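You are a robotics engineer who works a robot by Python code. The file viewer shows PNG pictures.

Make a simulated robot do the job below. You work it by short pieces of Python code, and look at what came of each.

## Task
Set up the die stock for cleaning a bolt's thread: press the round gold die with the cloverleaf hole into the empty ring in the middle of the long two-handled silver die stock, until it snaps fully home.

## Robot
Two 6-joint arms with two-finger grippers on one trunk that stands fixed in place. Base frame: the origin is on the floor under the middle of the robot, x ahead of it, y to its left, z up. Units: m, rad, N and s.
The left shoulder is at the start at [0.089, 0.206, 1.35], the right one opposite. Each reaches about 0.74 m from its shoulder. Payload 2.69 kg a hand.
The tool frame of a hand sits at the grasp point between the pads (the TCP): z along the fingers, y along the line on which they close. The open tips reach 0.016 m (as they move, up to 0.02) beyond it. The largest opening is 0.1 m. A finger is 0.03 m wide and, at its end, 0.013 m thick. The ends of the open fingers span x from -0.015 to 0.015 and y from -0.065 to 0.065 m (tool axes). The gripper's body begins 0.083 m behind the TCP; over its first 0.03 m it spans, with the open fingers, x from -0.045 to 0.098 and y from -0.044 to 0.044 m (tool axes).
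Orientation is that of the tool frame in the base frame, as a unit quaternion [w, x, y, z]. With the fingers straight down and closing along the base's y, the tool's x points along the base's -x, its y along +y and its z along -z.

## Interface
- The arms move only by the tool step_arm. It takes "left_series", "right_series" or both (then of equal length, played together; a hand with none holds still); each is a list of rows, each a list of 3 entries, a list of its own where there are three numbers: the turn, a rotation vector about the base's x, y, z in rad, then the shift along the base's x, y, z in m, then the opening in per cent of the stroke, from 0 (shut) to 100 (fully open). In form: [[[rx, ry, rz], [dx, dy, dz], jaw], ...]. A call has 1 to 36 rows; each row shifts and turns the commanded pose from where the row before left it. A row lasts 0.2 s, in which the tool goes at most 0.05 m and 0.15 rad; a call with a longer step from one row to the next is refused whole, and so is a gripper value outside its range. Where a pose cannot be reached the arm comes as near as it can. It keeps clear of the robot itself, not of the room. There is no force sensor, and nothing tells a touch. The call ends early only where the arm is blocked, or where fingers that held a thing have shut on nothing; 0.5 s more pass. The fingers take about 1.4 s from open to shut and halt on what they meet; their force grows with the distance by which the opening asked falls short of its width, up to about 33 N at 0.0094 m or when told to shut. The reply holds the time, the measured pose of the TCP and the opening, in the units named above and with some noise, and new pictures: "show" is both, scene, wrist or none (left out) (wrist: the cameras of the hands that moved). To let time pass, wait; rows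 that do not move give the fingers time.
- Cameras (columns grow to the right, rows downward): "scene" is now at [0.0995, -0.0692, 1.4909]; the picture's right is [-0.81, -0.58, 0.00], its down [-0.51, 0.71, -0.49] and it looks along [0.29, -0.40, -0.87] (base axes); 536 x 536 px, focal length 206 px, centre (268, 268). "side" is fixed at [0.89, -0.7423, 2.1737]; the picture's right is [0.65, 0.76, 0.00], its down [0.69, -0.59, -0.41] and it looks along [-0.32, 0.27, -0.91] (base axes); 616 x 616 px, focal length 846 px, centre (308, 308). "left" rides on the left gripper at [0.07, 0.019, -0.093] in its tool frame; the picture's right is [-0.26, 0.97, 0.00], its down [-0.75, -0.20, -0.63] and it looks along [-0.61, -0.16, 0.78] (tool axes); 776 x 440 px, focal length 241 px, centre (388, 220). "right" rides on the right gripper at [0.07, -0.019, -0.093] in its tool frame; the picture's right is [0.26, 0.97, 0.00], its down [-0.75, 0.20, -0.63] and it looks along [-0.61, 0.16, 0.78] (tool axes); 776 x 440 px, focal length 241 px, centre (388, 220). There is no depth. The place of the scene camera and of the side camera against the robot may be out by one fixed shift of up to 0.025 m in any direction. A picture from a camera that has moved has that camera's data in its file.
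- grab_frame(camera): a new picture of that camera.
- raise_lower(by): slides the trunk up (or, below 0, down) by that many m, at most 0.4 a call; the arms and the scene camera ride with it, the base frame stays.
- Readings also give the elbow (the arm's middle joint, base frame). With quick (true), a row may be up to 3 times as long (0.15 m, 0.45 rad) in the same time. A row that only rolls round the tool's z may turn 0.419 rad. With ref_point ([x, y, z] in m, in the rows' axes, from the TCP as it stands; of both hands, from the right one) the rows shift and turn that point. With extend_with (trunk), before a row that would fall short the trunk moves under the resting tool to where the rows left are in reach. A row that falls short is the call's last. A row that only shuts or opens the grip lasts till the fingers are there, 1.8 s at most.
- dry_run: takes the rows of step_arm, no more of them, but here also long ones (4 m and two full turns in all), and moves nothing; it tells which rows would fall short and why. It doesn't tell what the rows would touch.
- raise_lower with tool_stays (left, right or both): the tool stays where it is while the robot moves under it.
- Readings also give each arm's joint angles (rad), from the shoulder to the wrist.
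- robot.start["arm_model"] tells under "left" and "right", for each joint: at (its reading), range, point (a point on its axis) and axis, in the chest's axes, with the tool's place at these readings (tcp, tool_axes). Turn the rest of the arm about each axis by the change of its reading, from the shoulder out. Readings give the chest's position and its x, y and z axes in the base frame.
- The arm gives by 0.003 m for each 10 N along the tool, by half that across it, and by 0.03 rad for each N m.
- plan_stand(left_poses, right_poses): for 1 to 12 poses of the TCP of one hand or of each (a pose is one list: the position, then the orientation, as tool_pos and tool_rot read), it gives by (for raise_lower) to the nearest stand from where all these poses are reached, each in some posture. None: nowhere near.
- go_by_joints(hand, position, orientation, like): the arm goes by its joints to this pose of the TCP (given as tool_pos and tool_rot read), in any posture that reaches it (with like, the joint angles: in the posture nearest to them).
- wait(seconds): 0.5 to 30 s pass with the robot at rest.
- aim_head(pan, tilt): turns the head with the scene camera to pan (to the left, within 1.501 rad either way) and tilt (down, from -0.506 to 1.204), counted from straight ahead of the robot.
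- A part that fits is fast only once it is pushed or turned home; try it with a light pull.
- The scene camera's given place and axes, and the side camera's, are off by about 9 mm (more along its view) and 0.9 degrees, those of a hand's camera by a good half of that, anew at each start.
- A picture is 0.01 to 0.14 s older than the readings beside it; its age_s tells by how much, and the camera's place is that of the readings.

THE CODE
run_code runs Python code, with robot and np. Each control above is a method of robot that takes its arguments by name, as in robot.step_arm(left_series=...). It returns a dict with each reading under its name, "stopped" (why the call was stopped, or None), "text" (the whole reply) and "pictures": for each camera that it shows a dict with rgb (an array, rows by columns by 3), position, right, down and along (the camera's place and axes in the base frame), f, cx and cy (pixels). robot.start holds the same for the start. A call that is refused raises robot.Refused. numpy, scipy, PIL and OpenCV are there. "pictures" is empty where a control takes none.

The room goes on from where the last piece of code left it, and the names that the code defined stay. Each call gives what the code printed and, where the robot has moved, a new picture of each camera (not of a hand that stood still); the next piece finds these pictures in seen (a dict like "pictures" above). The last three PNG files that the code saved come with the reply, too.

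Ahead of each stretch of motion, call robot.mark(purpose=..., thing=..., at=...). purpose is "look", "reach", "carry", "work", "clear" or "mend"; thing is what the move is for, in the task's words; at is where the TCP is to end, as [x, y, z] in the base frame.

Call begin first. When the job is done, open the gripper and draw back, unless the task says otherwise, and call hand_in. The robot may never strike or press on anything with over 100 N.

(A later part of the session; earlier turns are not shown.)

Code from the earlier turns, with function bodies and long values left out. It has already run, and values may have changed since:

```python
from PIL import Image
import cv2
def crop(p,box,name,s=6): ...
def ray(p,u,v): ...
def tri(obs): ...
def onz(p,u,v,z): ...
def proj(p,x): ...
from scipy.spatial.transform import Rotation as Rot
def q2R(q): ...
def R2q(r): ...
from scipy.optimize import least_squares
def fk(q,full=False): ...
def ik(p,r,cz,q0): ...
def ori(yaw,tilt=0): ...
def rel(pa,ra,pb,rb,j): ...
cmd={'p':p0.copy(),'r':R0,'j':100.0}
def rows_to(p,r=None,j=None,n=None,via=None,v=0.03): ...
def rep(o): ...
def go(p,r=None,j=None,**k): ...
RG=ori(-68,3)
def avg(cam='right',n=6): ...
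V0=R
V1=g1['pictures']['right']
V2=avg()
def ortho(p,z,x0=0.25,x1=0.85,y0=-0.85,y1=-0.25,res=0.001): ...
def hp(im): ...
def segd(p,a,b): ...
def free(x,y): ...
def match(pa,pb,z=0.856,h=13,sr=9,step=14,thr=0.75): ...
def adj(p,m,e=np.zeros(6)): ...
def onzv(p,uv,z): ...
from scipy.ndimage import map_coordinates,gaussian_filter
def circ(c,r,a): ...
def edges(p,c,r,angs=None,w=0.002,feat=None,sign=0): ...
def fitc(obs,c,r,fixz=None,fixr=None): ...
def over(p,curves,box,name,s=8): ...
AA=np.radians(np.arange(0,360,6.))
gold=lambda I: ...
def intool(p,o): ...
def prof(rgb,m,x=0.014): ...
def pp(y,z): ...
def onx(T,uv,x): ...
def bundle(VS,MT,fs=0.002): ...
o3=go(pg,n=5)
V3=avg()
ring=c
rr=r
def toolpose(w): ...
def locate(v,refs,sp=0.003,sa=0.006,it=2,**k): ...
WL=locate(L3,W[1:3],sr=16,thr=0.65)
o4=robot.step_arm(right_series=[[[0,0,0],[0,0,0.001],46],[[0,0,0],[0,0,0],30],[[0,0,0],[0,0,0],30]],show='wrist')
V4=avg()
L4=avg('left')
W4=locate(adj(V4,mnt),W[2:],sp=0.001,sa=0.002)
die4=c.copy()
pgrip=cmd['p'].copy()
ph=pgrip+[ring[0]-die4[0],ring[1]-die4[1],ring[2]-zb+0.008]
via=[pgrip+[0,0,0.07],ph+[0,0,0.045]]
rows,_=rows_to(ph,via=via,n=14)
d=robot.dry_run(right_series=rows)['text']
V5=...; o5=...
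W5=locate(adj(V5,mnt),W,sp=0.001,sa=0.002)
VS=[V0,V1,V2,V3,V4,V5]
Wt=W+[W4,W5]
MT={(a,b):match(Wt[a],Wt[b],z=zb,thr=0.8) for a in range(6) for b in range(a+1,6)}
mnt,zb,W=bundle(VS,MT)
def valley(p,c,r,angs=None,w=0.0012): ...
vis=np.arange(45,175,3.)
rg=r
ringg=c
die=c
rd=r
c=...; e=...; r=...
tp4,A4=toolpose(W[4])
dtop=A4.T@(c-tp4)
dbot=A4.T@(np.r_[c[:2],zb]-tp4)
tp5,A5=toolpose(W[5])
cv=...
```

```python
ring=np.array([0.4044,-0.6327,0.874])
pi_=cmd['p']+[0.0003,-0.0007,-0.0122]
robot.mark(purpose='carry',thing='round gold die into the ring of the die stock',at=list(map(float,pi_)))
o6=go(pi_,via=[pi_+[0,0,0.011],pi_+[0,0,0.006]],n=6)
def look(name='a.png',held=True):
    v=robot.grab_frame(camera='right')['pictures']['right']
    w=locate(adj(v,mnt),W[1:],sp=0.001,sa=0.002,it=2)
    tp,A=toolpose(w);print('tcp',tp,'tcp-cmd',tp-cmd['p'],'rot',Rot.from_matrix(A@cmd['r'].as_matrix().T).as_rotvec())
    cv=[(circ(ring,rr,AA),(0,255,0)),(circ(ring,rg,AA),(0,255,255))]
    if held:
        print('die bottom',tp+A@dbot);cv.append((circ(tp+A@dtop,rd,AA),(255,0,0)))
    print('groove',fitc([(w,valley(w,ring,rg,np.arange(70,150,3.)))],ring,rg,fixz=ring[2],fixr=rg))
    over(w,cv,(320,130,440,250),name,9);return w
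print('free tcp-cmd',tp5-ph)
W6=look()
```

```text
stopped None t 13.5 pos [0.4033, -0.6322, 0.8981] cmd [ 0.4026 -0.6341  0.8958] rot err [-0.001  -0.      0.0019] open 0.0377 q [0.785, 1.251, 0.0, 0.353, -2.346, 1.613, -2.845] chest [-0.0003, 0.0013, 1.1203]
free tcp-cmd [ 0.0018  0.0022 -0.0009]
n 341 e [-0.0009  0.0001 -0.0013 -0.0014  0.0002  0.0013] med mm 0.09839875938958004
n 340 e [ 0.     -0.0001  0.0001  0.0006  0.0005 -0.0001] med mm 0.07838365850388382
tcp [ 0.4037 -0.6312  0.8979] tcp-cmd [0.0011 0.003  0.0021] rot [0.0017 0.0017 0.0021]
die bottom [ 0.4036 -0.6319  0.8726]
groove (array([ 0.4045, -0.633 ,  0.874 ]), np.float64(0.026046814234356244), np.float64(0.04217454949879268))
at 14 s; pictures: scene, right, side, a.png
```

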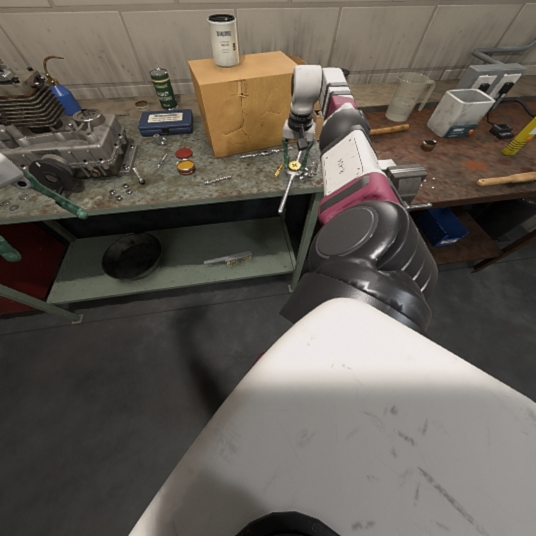

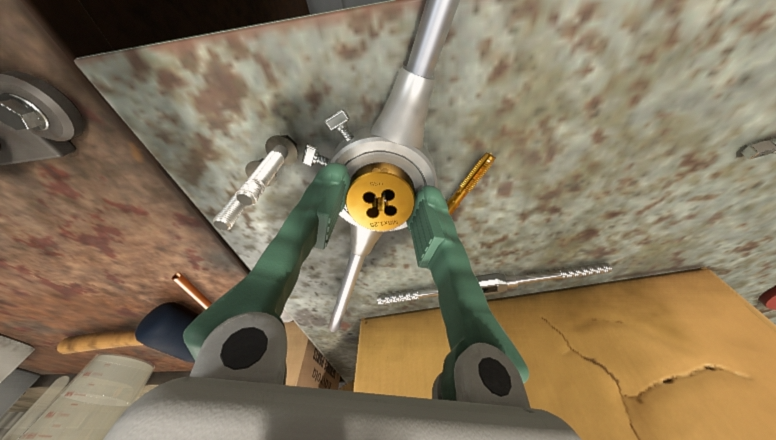

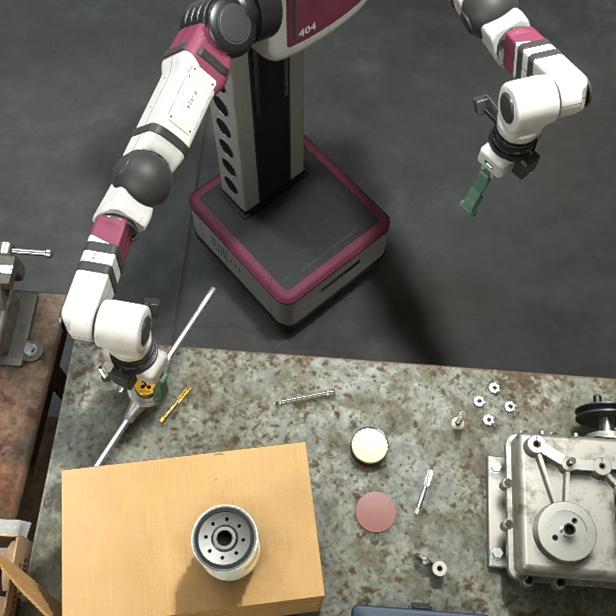

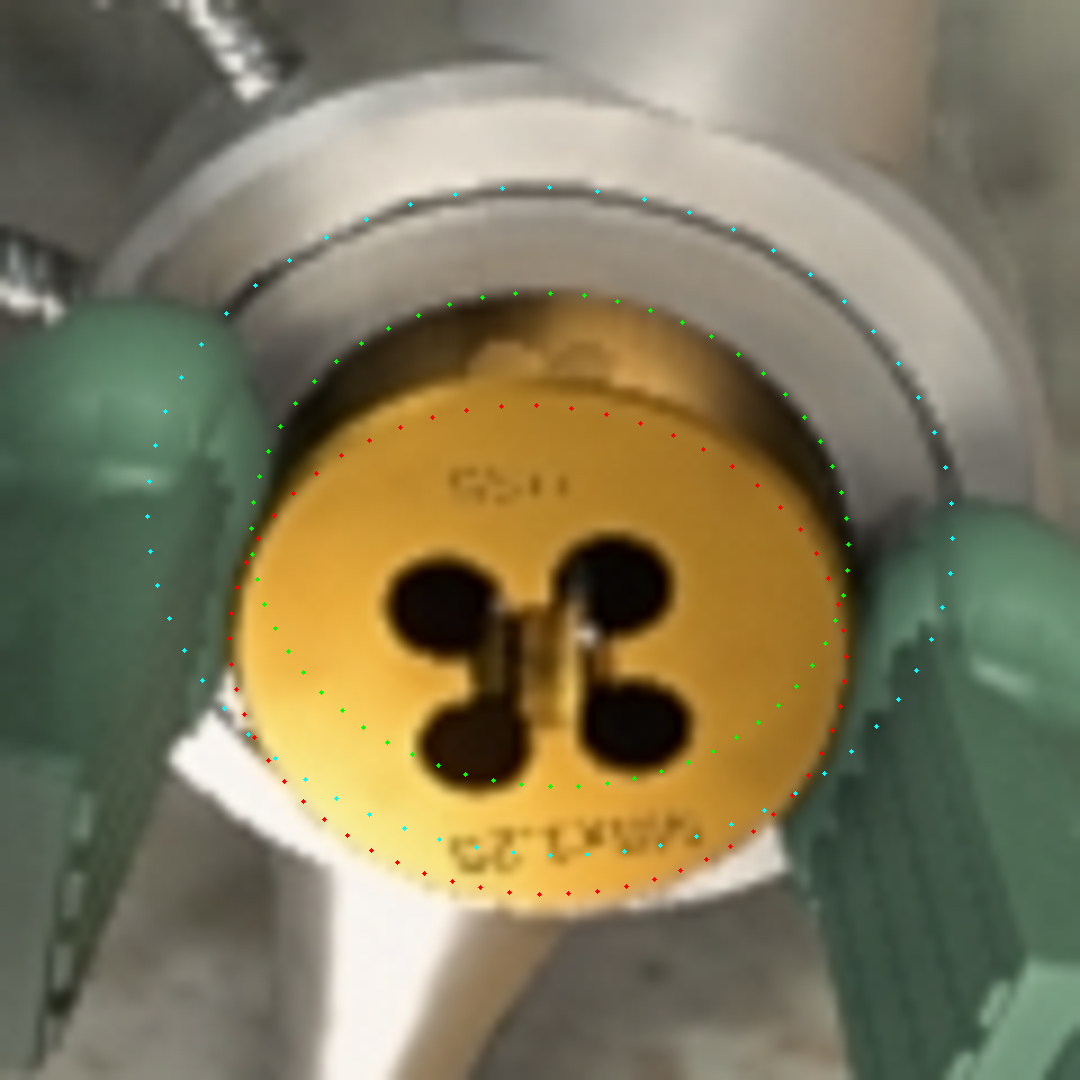

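```python
def holes(w,init):
    I=w['rgb'].astype(float)[...,0];out=[]
    ctr=np.mean(init,0)
    for u,v in init:
        P_=[]
        d0=np.arctan2(v-ctr[1],u-ctr[0])
        for a in d0+np.radians(np.arange(-100,101,10)):
            rs=np.linspace(3,9,61);val=map_coordinates(I,[v+rs*np.sin(a),u+rs*np.cos(a)],order=3)
            k=np.gradient(val).argmax();P_.append([u+rs[k]*np.cos(a),v+rs[k]*np.sin(a)])
        out.append(np.array(P_))
    return out
def px(l,b,s): return [(b[0]+u/s-.5,b[1]+v/s-.5) for u,v in l]
H4=holes(W[4],px([(395,705),(568,687),(590,820),(428,833)],(325,120),9))
H6=holes(W6,px([(443,608),(613,585),(635,725),(474,742)],(320,130),9))
def fitdie(w,H,c0,rim=None):
    def loc(uv,x):
        Rm=Rot.from_rotvec([x[3],x[4],0]).as_matrix();n=Rm[:,2]
        d=w['along']+np.outer((uv[:,0]-w['cx'])/w['f'],w['right'])+np.outer((uv[:,1]-w['cy'])/w['f'],w['down'])
        X=w['position']+d*(((x[:3]-w['position'])@n)/(d@n))[:,None]
        return ((X-x[:3])@Rm)[:,:2]
    E=edges(w,c0,rd+0.0003,w=0.0025,feat=gold,sign=-1) if rim is None else rim
    x0=np.r_[c0,0,0,0,0.0075,0.0036]
    ang=[np.arctan2(*loc(h,x0).mean(0)[::-1]) for h in H];x0[5]=ang[0]
    ks=[round((a-ang[0])/(np.pi/2)) for a in ang]
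    def f(x):
        r=[np.linalg.norm(loc(E,x),axis=1)-rd]
        for h,k in zip(H,ks):
            a=x[5]+k*np.pi/2;r.append(np.linalg.norm(loc(h,x)-x[6]*np.array([np.cos(a),np.sin(a)]),axis=1)-x[7])
        return np.concatenate(r)*1000
    s=least_squares(f,x0,loss='soft_l1',f_scale=0.1,x_scale=[.001]*3+[.03]*3+[.001]*2)
    x=s.x;n=Rot.from_rotvec([x[3],x[4],0]).as_matrix()[:,2]
    return x[:3],n,x[5:],np.median(np.abs(s.fun))
F=ori(-68,0).as_matrix();ux,uy=F[:,0],F[:,1]
def loc3(p): d=p-ring;return np.array([d@ux,d@uy,d[2]])*1000
print(fitdie(W[4],H4,tp4+A4@dtop),tp4+A4@dtop)
tp6,A6=toolpose(W6)
c,n,rest,e=fitdie(W6,H6,tp6+A6@dtop);print(c,n,rest,e)
print('top',loc3(c),'bottom',loc3(c-0.014*n),'tilt',np.degrees(n@ux),np.degrees(n@uy),'tcp',loc3(tp6),'unslipped top',loc3(tp6+A6@dtop),'hover bottom',loc3(tp5+A5@dbot))
D6=avg('side');C6=avg('scene')
crop(D6,(110,355,190,425),'a.png',12);crop(C6,(270,140,325,195),'b.png',16)
for o in (o3,o4,o5,o6): print(fk(np.array(o['right_joint angles']))[0],o['chest position'],o['chest axes'][2])
```

```text
(array([ 0.5175, -0.5164,  0.8713]), array([ 0.0021, -0.0122,  0.9999]), array([-3.1407,  0.0071,  0.0035]), np.float64(0.0698027914660948)) [ 0.5176 -0.5166  0.8708]
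[ 0.4037 -0.6317  0.8868] [-0.0295  0.0854  0.9959] [3.1444 0.0071 0.0035] 0.07459519013322166
top [ 1.2237 -0.2463 12.8163] bottom [-0.0396 -0.3114 -1.1265] tilt 5.170273084636883 0.266457283438623 tcp [ 1.6906 -0.094  23.9358] unslipped top [ 1.0273 -0.4437 13.0559] hover bottom [ 0.8445 -0.0513  7.8126]
sd pos [0. 0. 0.] along [0. 0. 0.]
sd pos [0. 0. 0.] along [0. 0. 0.]
[ 0.5164 -0.5156 -0.2381] [0.0007, -0.0007, 1.1205] [0.0002, -0.0002, 1.0]
[ 0.5168 -0.5157 -0.237 ] [0.0008, -0.0007, 1.1205] [0.0002, -0.0002, 1.0]
[ 0.4029 -0.6313 -0.2118] [0.0009, -0.0009, 1.1205] [0.0003, -0.0005, 1.0]
[ 0.4027 -0.6324 -0.2227] [-0.0003, 0.0013, 1.1203] [-0.0001, 0.001, 1.0]
at 14 s; pictures: a.png, b.png
```

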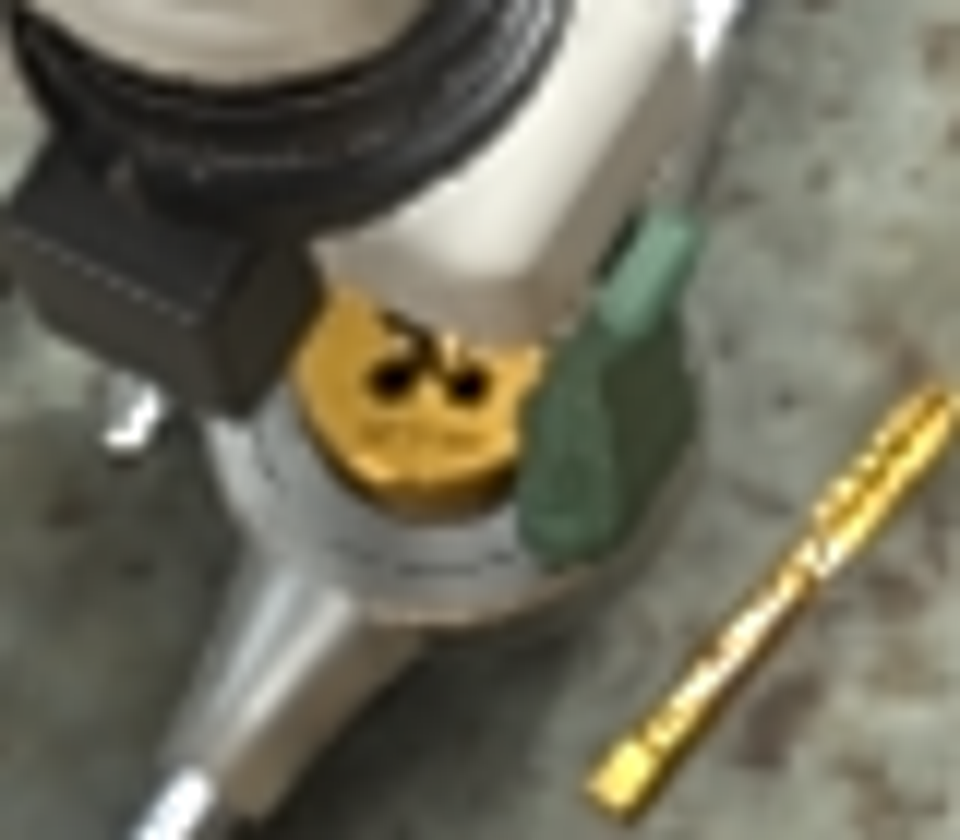

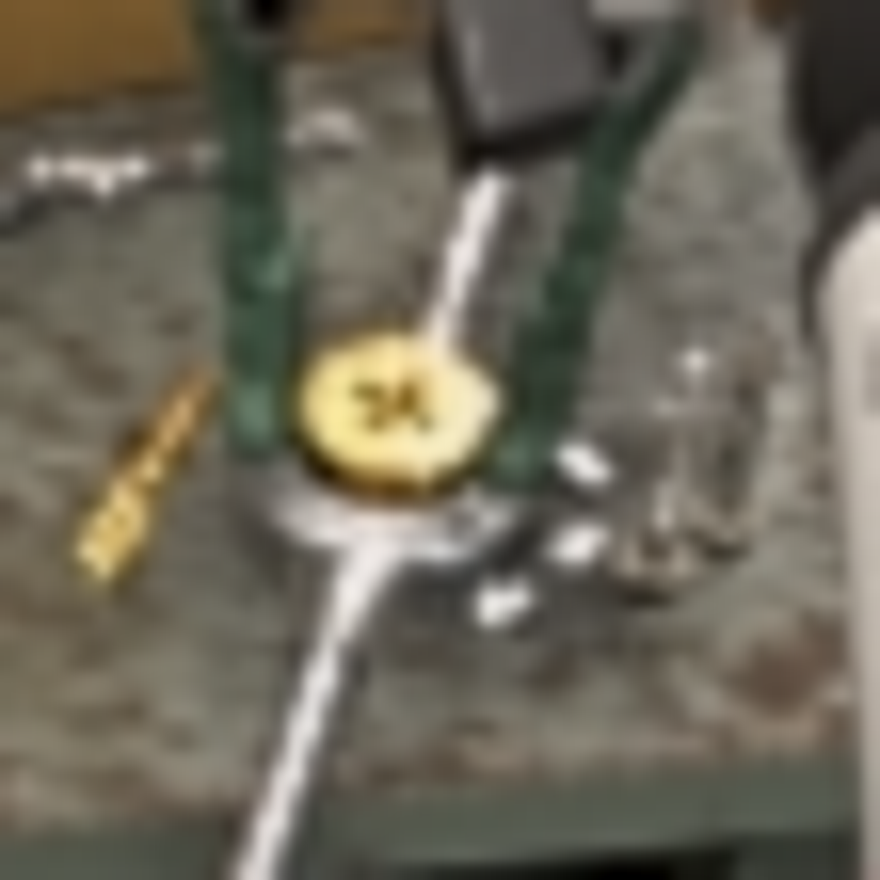

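```python
pm=cmd['p']+ux*0.0019+uy*0.0001+[0,0,0.0035]
robot.mark(purpose='mend',thing='round gold die, its edge caught on the ring',at=list(map(float,pm)))
o7=go(pm,n=4)
W7=look()
def diepose(w,init=None):
    tp,A=toolpose(w)
    H=holes(w,init or px([(443,608),(613,585),(635,725),(474,742)],(320,130),9))
    c,n,rest,e=fitdie(w,H,tp+A@dtop)
    g=fitc([(w,valley(w,ring,rg,np.arange(50,160,3.)))],ring,rg,fixz=ring[2],fixr=rg)[0]
    print('top',loc3(c),'bottom',loc3(c-0.014*n),'tilt',np.degrees(n@ux),np.degrees(n@uy),'tcp',loc3(tp),'ring now',loc3(g),e)
diepose(W6);diepose(W7)
```

```text
stopped None t 15.1 pos [0.4033, -0.6315, 0.9] cmd [ 0.402  -0.6323  0.8993] rot err [0.0018 0.0005 0.0019] open 0.0377 q [0.763, 1.257, 0.0, 0.394, -2.327, 1.632, -2.824] chest [-0.0004, -0.0004, 1.12]
n 350 e [-0.0003 -0.0012  0.0018  0.0022  0.0042  0.0016] med mm 0.16627068814788887
n 353 e [ 0.     -0.0001  0.0001  0.0008  0.0005  0.0001] med mm 0.16707707980760422
tcp [ 0.4034 -0.6308  0.8997] tcp-cmd [0.0014 0.0016 0.0004] rot [0.0066 0.0069 0.0027]
die bottom [ 0.4032 -0.6314  0.8745]
groove (array([ 0.4046, -0.6334,  0.874 ]), np.float64(0.026046814234356244), np.float64(0.04520906281000117))
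top [ 1.2237 -0.2463 12.8163] bottom [-0.0396 -0.3114 -1.1265] tilt 5.170273084636883 0.266457283438623 tcp [ 1.6906 -0.094  23.9358] ring now [-0.3629  0.0002  0.    ] 0.07459519013322166
top [ 1.7228 -0.3832 14.5461] bottom [ 0.4556 -0.4882  0.6039] tilt 5.1858706468909315 0.42982824448670076 tcp [ 2.1719 -0.2227 25.7493] ring now [-0.7526 -0.0009  0.    ] 0.061838900197802846
at 15 s; pictures: scene, side, a.png
```

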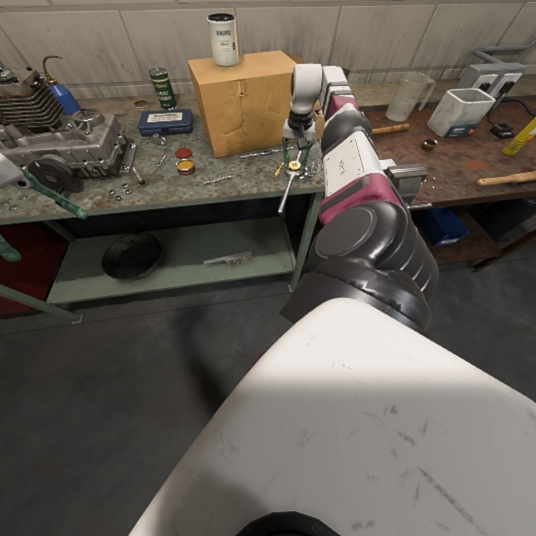

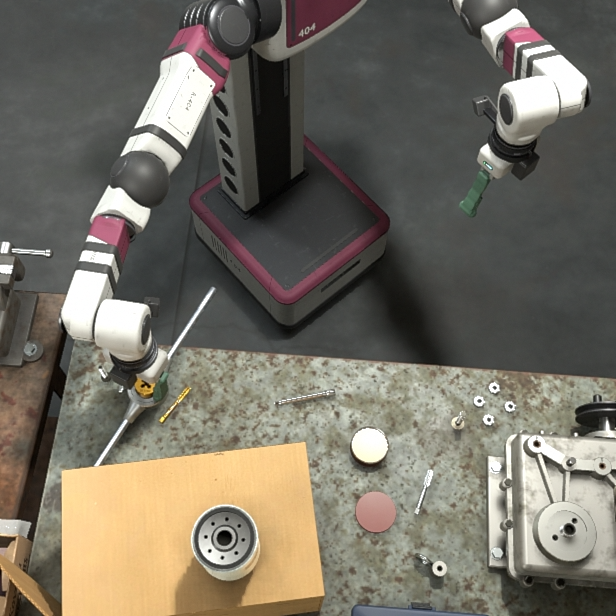

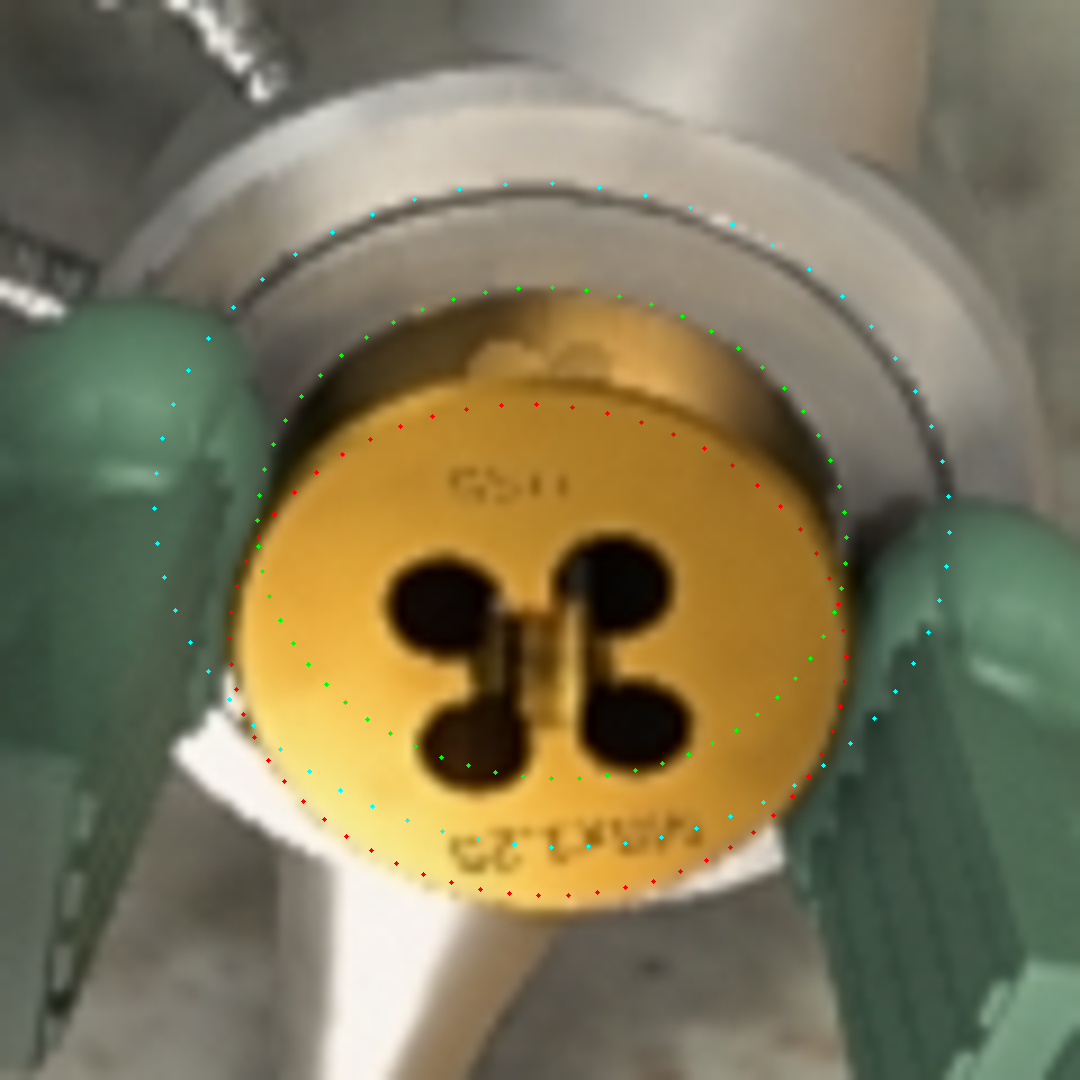

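```python
v=robot.grab_frame(camera='right')['pictures']['right']
print(np.abs(v['rgb'].astype(float)-W7['rgb']).mean(),np.abs(v['rgb'].astype(float)-o7['pictures']['right']['rgb']).mean())
def flow(wa,wb,z,name):
    kw=dict(x0=0.27,x1=0.57,y0=-0.78,y1=-0.52,res=0.0003)
    A,_=ortho(wa,z,**kw);B,_=ortho(wb,z,**kw)
    a=cv2.cvtColor(A,cv2.COLOR_RGB2GRAY).astype(np.float32);b=cv2.cvtColor(B,cv2.COLOR_RGB2GRAY).astype(np.float32)
    im=B.copy();h=22;sr=10
    for i in range(40,a.shape[0]-40,30):
        for j in range(40,a.shape[1]-40,30):
            if a[i-h:i+h,j-h:j+h].min()<3: continue
            c=cv2.matchTemplate(b[i-h-sr:i+h+sr+1,j-h-sr:j+h+sr+1],a[i-h:i+h+1,j-h:j+h+1],cv2.TM_CCOEFF_NORMED)
            k,l=np.unravel_index(c.argmax(),c.shape)
            if c.max()<0.9 or min(k,l)==0 or max(k,l)==2*sr: continue
            dk=0.5*(c[k-1,l]-c[k+1,l])/(c[k-1,l]-2*c[k,l]+c[k+1,l]);dl=0.5*(c[k,l-1]-c[k,l+1])/(c[k,l-1]-2*c[k,l]+c[k,l+1])
            cv2.circle(im,(j,i),2,(0,0,255),-1);cv2.line(im,(j,i),(int(j+8*(l+dl-sr)),int(i+8*(k+dk-sr))),(255,0,0),2)
    Image.fromarray(im).save(name)
flow(W[5],W6,zb,'a.png');flow(W6,W7,zb,'b.png')
```

```text
4.476081693220869 8.93102741330834
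at 15 s; pictures: a.png, b.png
```

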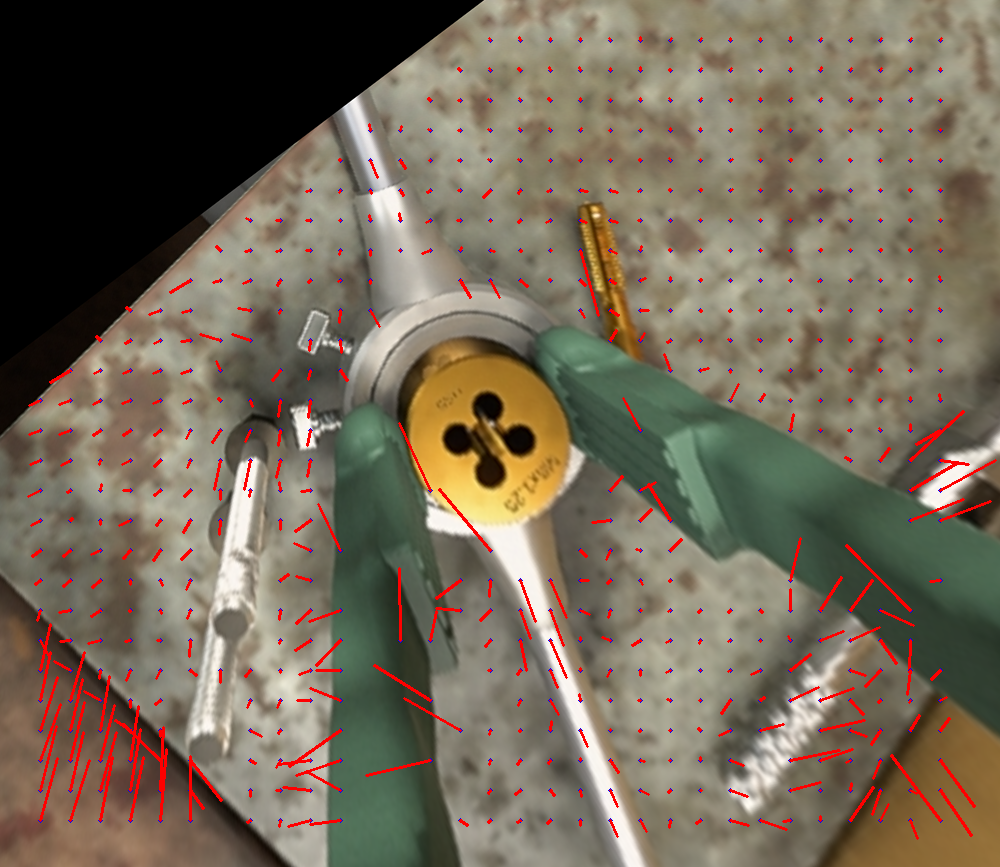

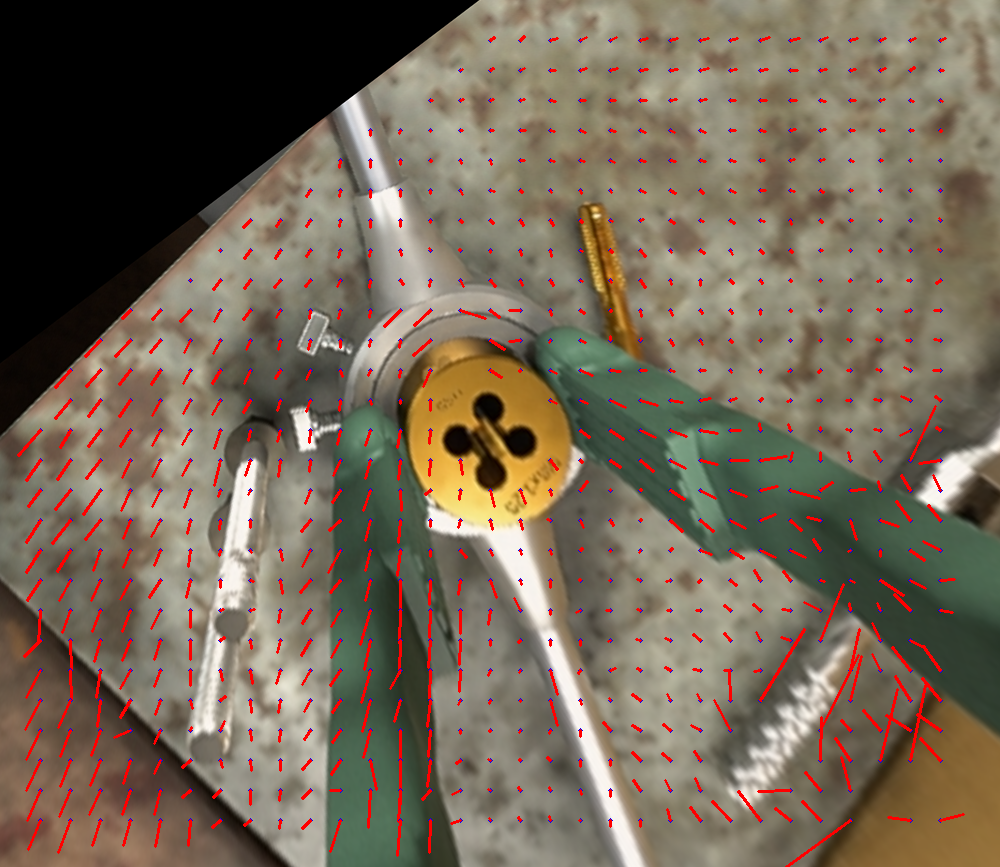

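```python
def locate2(v,refs,it=3,verbose=True):
    kw=dict(x0=0.25,x1=0.62,y0=-0.80,y1=-0.45,res=0.0005);h=16;sr=8
    G=[(i,j) for i in range(30,670,16) for j in range(30,710,16) if free(.25+j*.0005,-.45-i*.0005) and (.25+j*.0005-.255)*0.68+(-.45-i*.0005+.67)*0.73>0.015]
    def prep(w):
        I,_=ortho(w,zb,**kw);J=I.astype(int)
        m=cv2.dilate(((J[...,1]-J[...,0]>18)|(J.sum(-1)<20)).astype(np.uint8),np.ones((2*h+11,2*h+11),np.uint8))
        g=np.log(cv2.cvtColor(I,cv2.COLOR_RGB2GRAY).astype(np.float32)+5)
        return cv2.GaussianBlur(g,(0,0),1.5)-cv2.GaussianBlur(g,(0,0),7),m
    PR=[prep(w) for w in refs]
    for _ in range(it):
        b,mb=prep(v);X=[];Y=[]
        for a,ma in PR:
            for i,j in G:
                if ma[i,j] or mb[i,j]: continue
                c=cv2.matchTemplate(b[i-h-sr:i+h+sr+1,j-h-sr:j+h+sr+1],a[i-h:i+h+1,j-h:j+h+1],cv2.TM_CCOEFF_NORMED)
                k,l=np.unravel_index(c.argmax(),c.shape)
                if c.max()<0.85 or min(k,l)==0 or max(k,l)==2*sr: continue
                dk=0.5*(c[k-1,l]-c[k+1,l])/(c[k-1,l]-2*c[k,l]+c[k+1,l]);dl=0.5*(c[k,l-1]-c[k,l+1])/(c[k,l-1]-2*c[k,l]+c[k,l+1])
                x,y=.25+j*.0005,-.45-i*.0005
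                X.append([x,y,zb]);Y.append([x+(l+dl-sr)*.0005,y-(k+dk-sr)*.0005,zb])
        X=np.array(X);U=proj(v,np.array(Y))
        s=least_squares(lambda e:(proj(adj(v,np.zeros(7),e*0.001),X)-U).ravel(),np.zeros(6),loss='soft_l1',f_scale=0.1,diff_step=None)
        v=adj(v,np.zeros(7),s.x*0.001)
    if verbose: print('n',len(X),'last e',s.x,'med px',np.median(np.abs(s.fun)))
    return v
REF=[W[2],W[3]]
W5b=locate2(W[5],REF);print(loc3(toolpose(W5b)[0]),loc3(tp5))
REF=[W[2],W[3],W5b]
W6=locate2(W6,REF);W7=locate2(W7,REF)
print('ring in 5',loc3(fitc([(W5b,valley(W5b,ring,rg,np.arange(50,160,3.)))],ring,rg,fixz=ring[2],fixr=rg)[0]))
for w in (W6,W7):
    diepose(w);print(Rot.from_matrix(toolpose(w)[1]@RG.as_matrix().T).as_rotvec())
flow(W6,W7,zb,'b.png')
```

```text
n 271 last e [-0.001  -0.0015 -0.0003  0.007  -0.0041  0.0017] med px 0.05545266421421502
[ 1.574   0.388  32.8792] [ 1.4569  0.3076 33.1083]
n 521 last e [ 0.0008  0.0011  0.0005 -0.0041  0.0038 -0.0051] med px 0.030823593016350515
n 527 last e [ 0.0002 -0.0012  0.0009  0.0056  0.0037  0.0018] med px 0.03072368572320272
ring in 5 [-0.1295  0.0732  0.    ]
top [ 1.2374 -0.0528 12.4049] bottom [-0.0567 -0.1074 -1.5351] tilt 5.29618263773298 0.22355354518422385 tcp [ 1.7541  0.0856 23.5507] ring now [-0.163   0.1382  0.    ] 0.07415335156004928
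[-0.0004 -0.0001  0.0014]
top [ 1.9103 -0.1207 13.6378] bottom [ 0.5517 -0.1597 -0.2961] tilt 5.560331735740667 0.15988786357234147 tcp [ 2.4839 -0.0029 24.8901] ring now [-0.1749  0.1295  0.    ] 0.05824783493103467
[0.0009 0.0012 0.0015]
at 15 s; pictures: b.png
```

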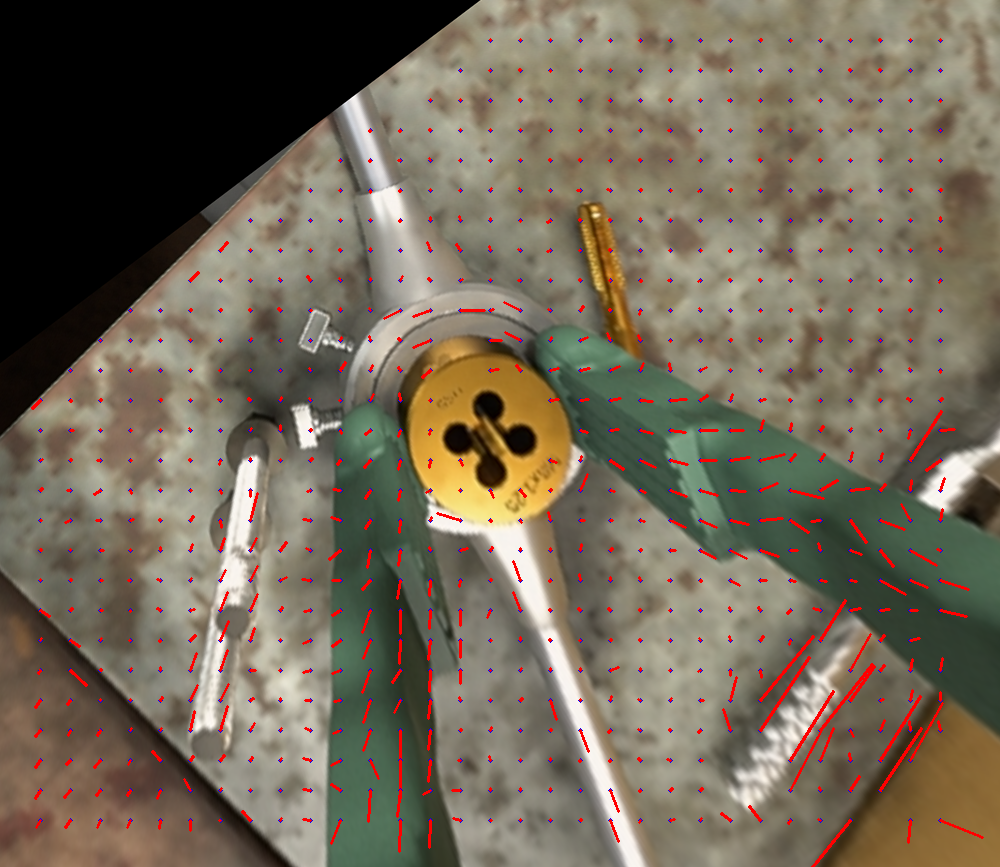

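```python
pn=cmd['p']+ux*0.0007+uy*0.0002+[0,0,-0.0035]
robot.mark(purpose='carry',thing='round gold die into the ring of the die stock',at=list(map(float,pn)))
o8=go(pn,via=[pn+[0,0,0.0035],pn+[0,0,0.002]],n=6)
def look(name='a.png',held=True):
    v=robot.grab_frame(camera='right')['pictures']['right']
    w=locate2(adj(v,mnt),REF)
    tp,A=toolpose(w);print('tcp',loc3(tp),'cmd',loc3(cmd['p']),'rot',Rot.from_matrix(A@cmd['r'].as_matrix().T).as_rotvec())
    cv=[(circ(ring,rr,AA),(0,255,0)),(circ(ring,rg,AA),(0,255,255))]
    if held: cv.append((circ(tp+A@dtop,rd,AA),(255,0,0)))
    u,v_=proj(w,ring).astype(int)
    over(w,cv,(u-60,v_-55,u+60,v_+65),name,9);print('box',u-60,v_-55);return w
W8=look();diepose(W8)
D8=avg('side');crop(D8,(110,355,190,425),'b.png',12)
```

```text
stopped None t 16.5 pos [0.4026, -0.6312, 0.898] cmd [ 0.4019 -0.6316  0.8958] rot err [-0.0009 -0.0001  0.0003] open 0.0377 q [0.759, 1.253, 0.0, 0.394, -2.325, 1.627, -2.82] chest [-0.0009, -0.0002, 1.1201]
n 524 last e [ 0.0001  0.0002  0.0002 -0.0004  0.0004 -0.0007] med px 0.03246612596299059
tcp [ 2.8629  0.2225 23.5117] cmd [ 1.9549 -1.8957 21.8103] rot [-0.0007  0.0004  0.0011]
box 319 138
top [ 2.4875  0.0608 12.5348] bottom [ 1.194  -0.0745 -1.4046] tilt 5.293662643586517 0.5534618267427405 tcp [ 2.8629  0.2225 23.5117] ring now [0.2227 0.2336 0.    ] 0.0751003391345987
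sd pos [0. 0. 0.] along [0. 0. 0.]
at 17 s; pictures: scene, side, a.png, b.png
```

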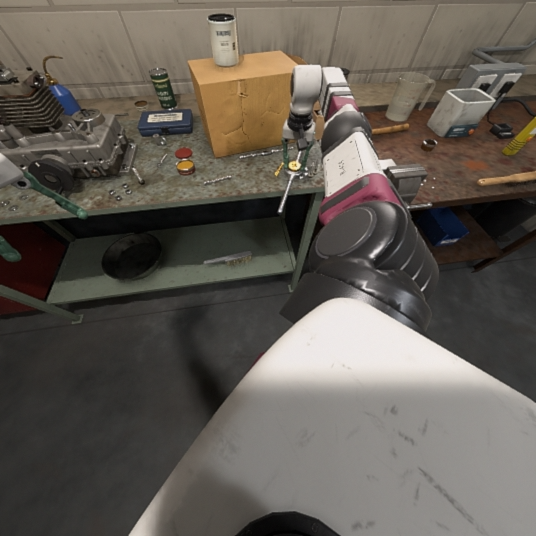

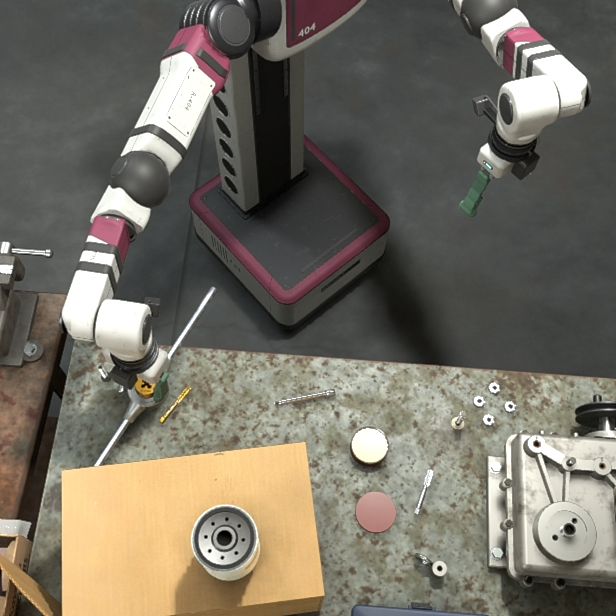

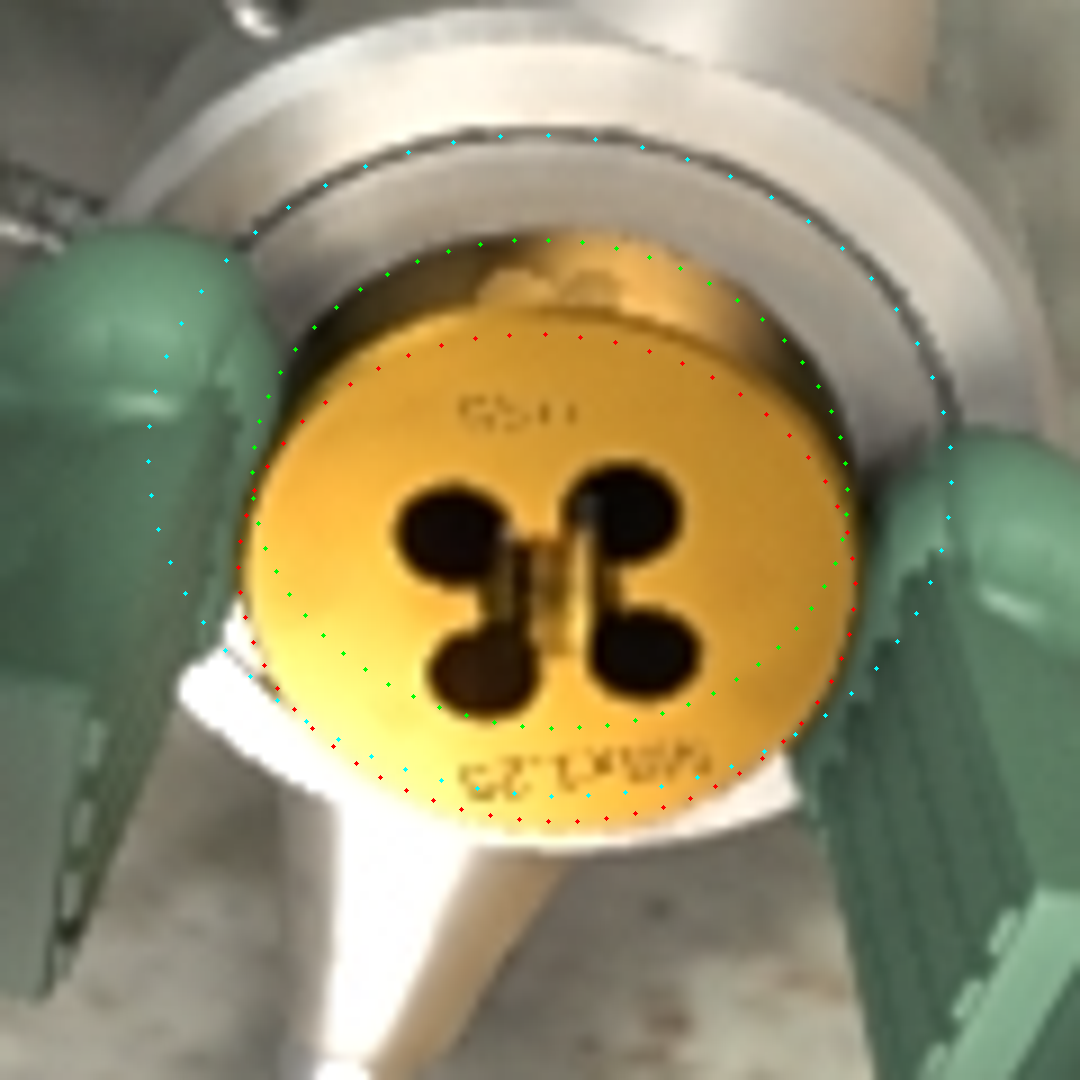

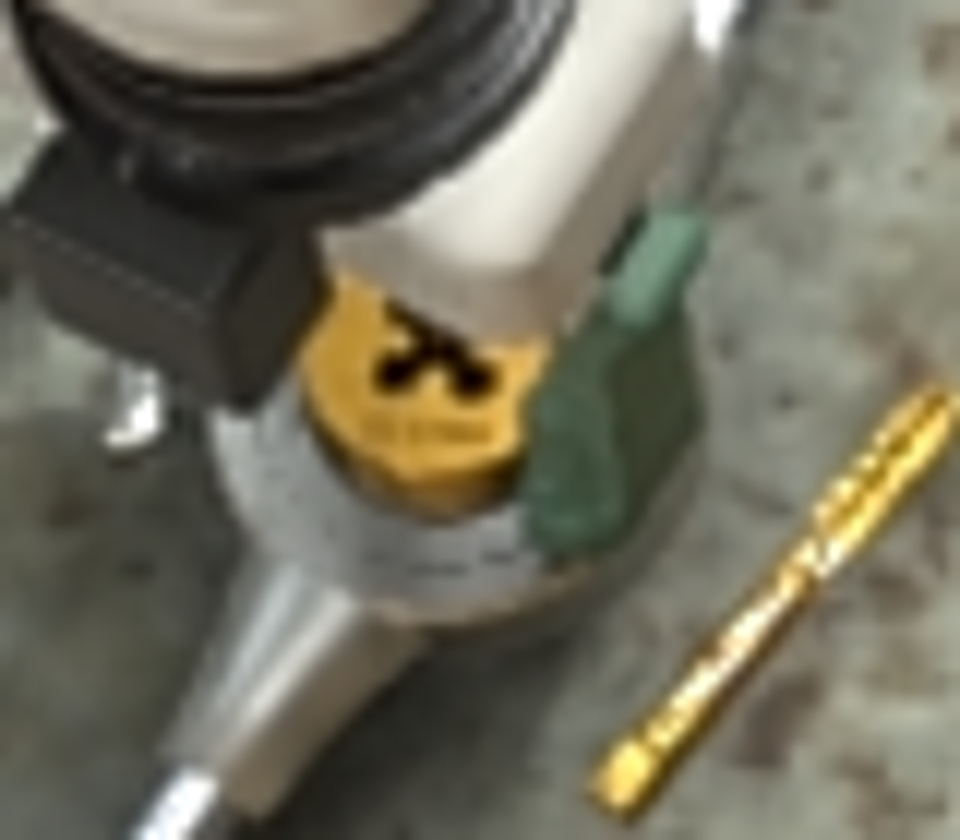

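```python
pr=cmd['p']+[0,0,0.020]
robot.mark(purpose='clear',thing='round gold die, set in the ring',at=list(map(float,pr)))
Z=[0,0,0]
o9=robot.step_arm(right_series=[[Z,[0,0,0.001],40],[Z,Z,47],[Z,[0,0,0.001],47],[Z,[0,0,0.004],47],[Z,[0,0,0.008],47],[Z,[0,0,0.006],47]],show='wrist')
cmd.update(p=pr,j=47);rep(o9)
W9=look(held=False)
D9=avg('side');crop(D9,(110,355,190,425),'b.png',12)
```

```text
stopped None t 18.4 pos [0.4028, -0.6296, 0.915] cmd [ 0.4019 -0.6316  0.9158] rot err [-0.0015  0.0027  0.0002] open 0.0467 q [0.777, 1.276, 0.0, 0.422, -2.328, 1.672, -2.812] chest [-0.0006, -0.0001, 1.12]
n 549 last e [-0.0007 -0.0004 -0.0009  0.0014 -0.0059  0.0021] med px 0.0353224014590694
tcp [ 3.7345  0.2657 40.8503] cmd [ 1.9549 -1.8957 41.8103] rot [-0.0006  0.0012  0.0005]
box 320 124
sd pos [0. 0. 0.] along [0. 0. 0.]
at 18 s; pictures: scene, right, side, a.png, b.png
```

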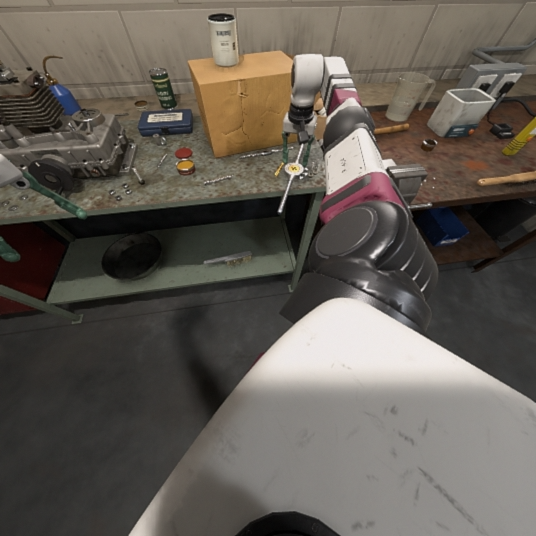

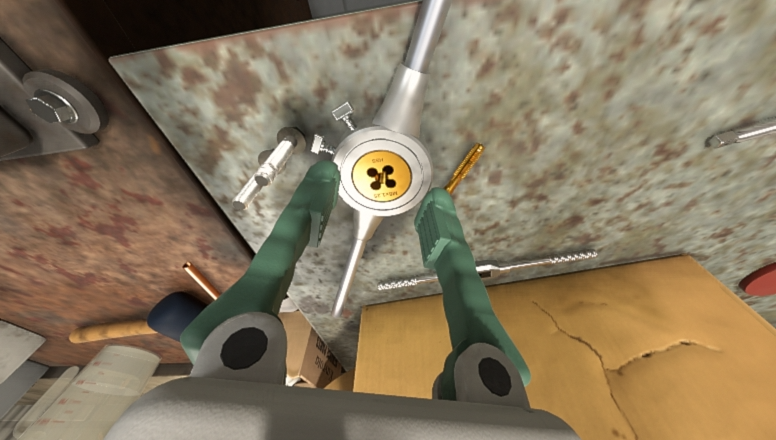

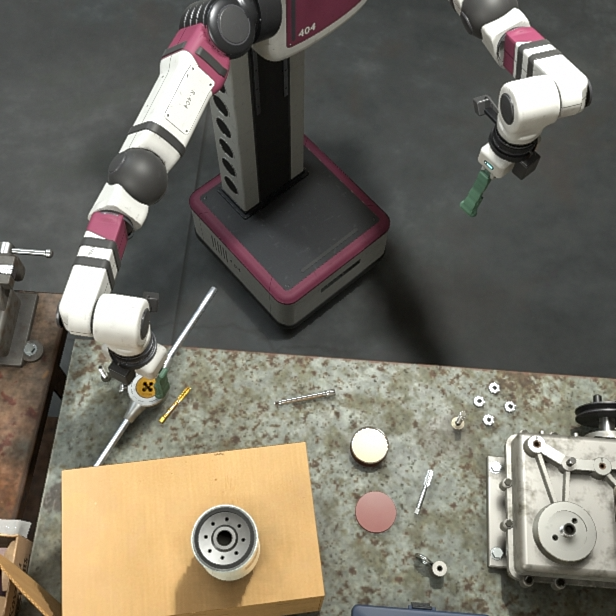

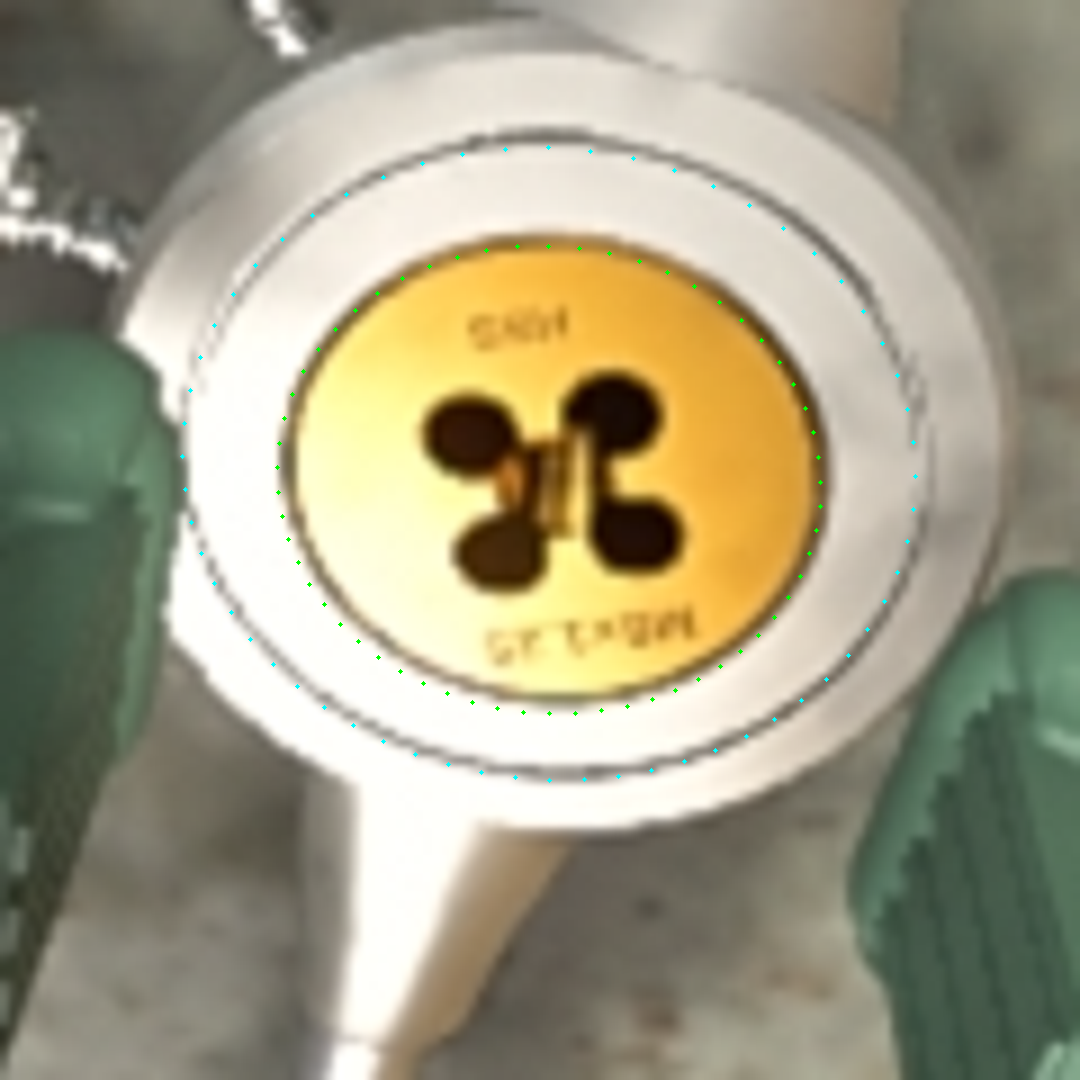

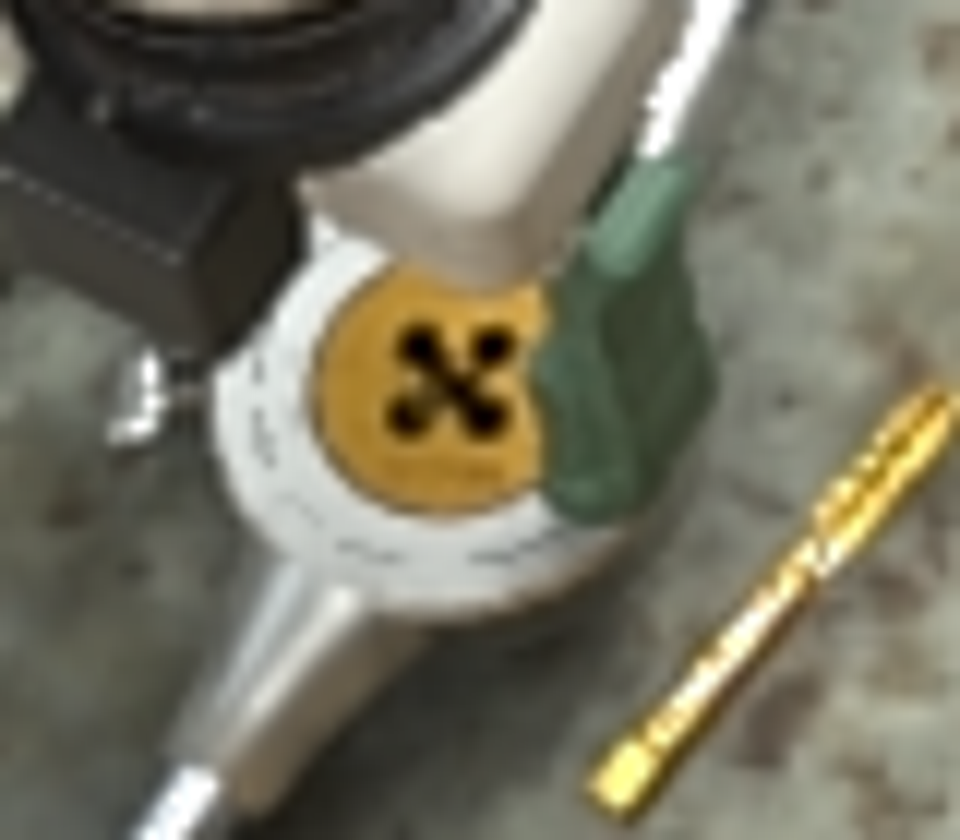

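```python
def seated(w,init):
    g=ring.copy()
    for _ in range(3): g,r_,e=fitc([(w,valley(w,g,rg))],g,rg,fixz=ring[2])
    H=holes(w,init)
    rim=edges(w,g,rd,w=0.001,feat=lambda I:I[...,0],sign=-1)
    c,n,rest,e=fitdie(w,H,g,rim)
    hc=[]
    for h in H:
        X=onzv(w,h,ring[2])[:,:2]
        hc.append(least_squares(lambda x:(np.linalg.norm(X-x[:2],axis=1)-0.0035)*1000,X.mean(0),x_scale=.001).x)
    print('ring',loc3(g),r_,'die top',loc3(c),'tilt',np.degrees(n@ux),np.degrees(n@uy),'holes centre - ring',loc3(np.r_[np.mean(hc,0),ring[2]])-loc3(g),'yaw',np.degrees(rest[0]))
    return g,[np.r_[x,ring[2]] for x in hc]
g9,HC=seated(W9,px([(468,435),(612,413),(637,535),(500,553)],(320,124),9))
ims=[]
for w,box in ((W[4],(65,195,170,270)),(W[2],(135,150,240,225))):
    ww=dict(w,rgb=np.clip(w['rgb']*1.8,0,255).astype(np.uint8))
    ims.append(over(ww,[(circ(ring-[0,0,d],rr,AA),col) for d,col in ((0,(0,255,0)),(0.014,(255,0,0)),(0.016,(0,0,255)))],box,None,8))
Image.fromarray(np.hstack(ims)).save('a.png')
RP=ori(-68,1.5)
offs=np.array([ux*0.0018+uy*0.0021])[0]
tipxy=g9-ux*0.002
pc=np.r_[(tipxy-RP.apply([0,0,0.02])-offs)[:2],ring[2]+0.023]
print(pc,cmd['p'],ik(pc-[0,0,.018],RP,1.12,o9['right_joint angles']))
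print(robot.dry_run(right_series=[rel(cmd['p'],cmd['r'],pc,RP,0),[Z,[0,0,-0.018],0]])['text'])
```

```text
ring [0.6787 0.3433 0.    ] 0.026087721958773853 die top [ 0.3505  0.3273 -1.0974] tilt -0.3453336690711236 0.5772994272236626 holes centre - ring [ 0.3921 -0.1116  0.    ] yaw -177.84807527089288
[ 0.4037 -0.6358  0.897 ] [ 0.4019 -0.6316  0.9158] (array([ 0.9546,  1.2179,  0.    ,  0.0498, -2.478 ,  1.4796, -2.9726]), np.float64(0.0019293685161594417))
every row is in reach
at 18 s; pictures: scene, side, a.png
```

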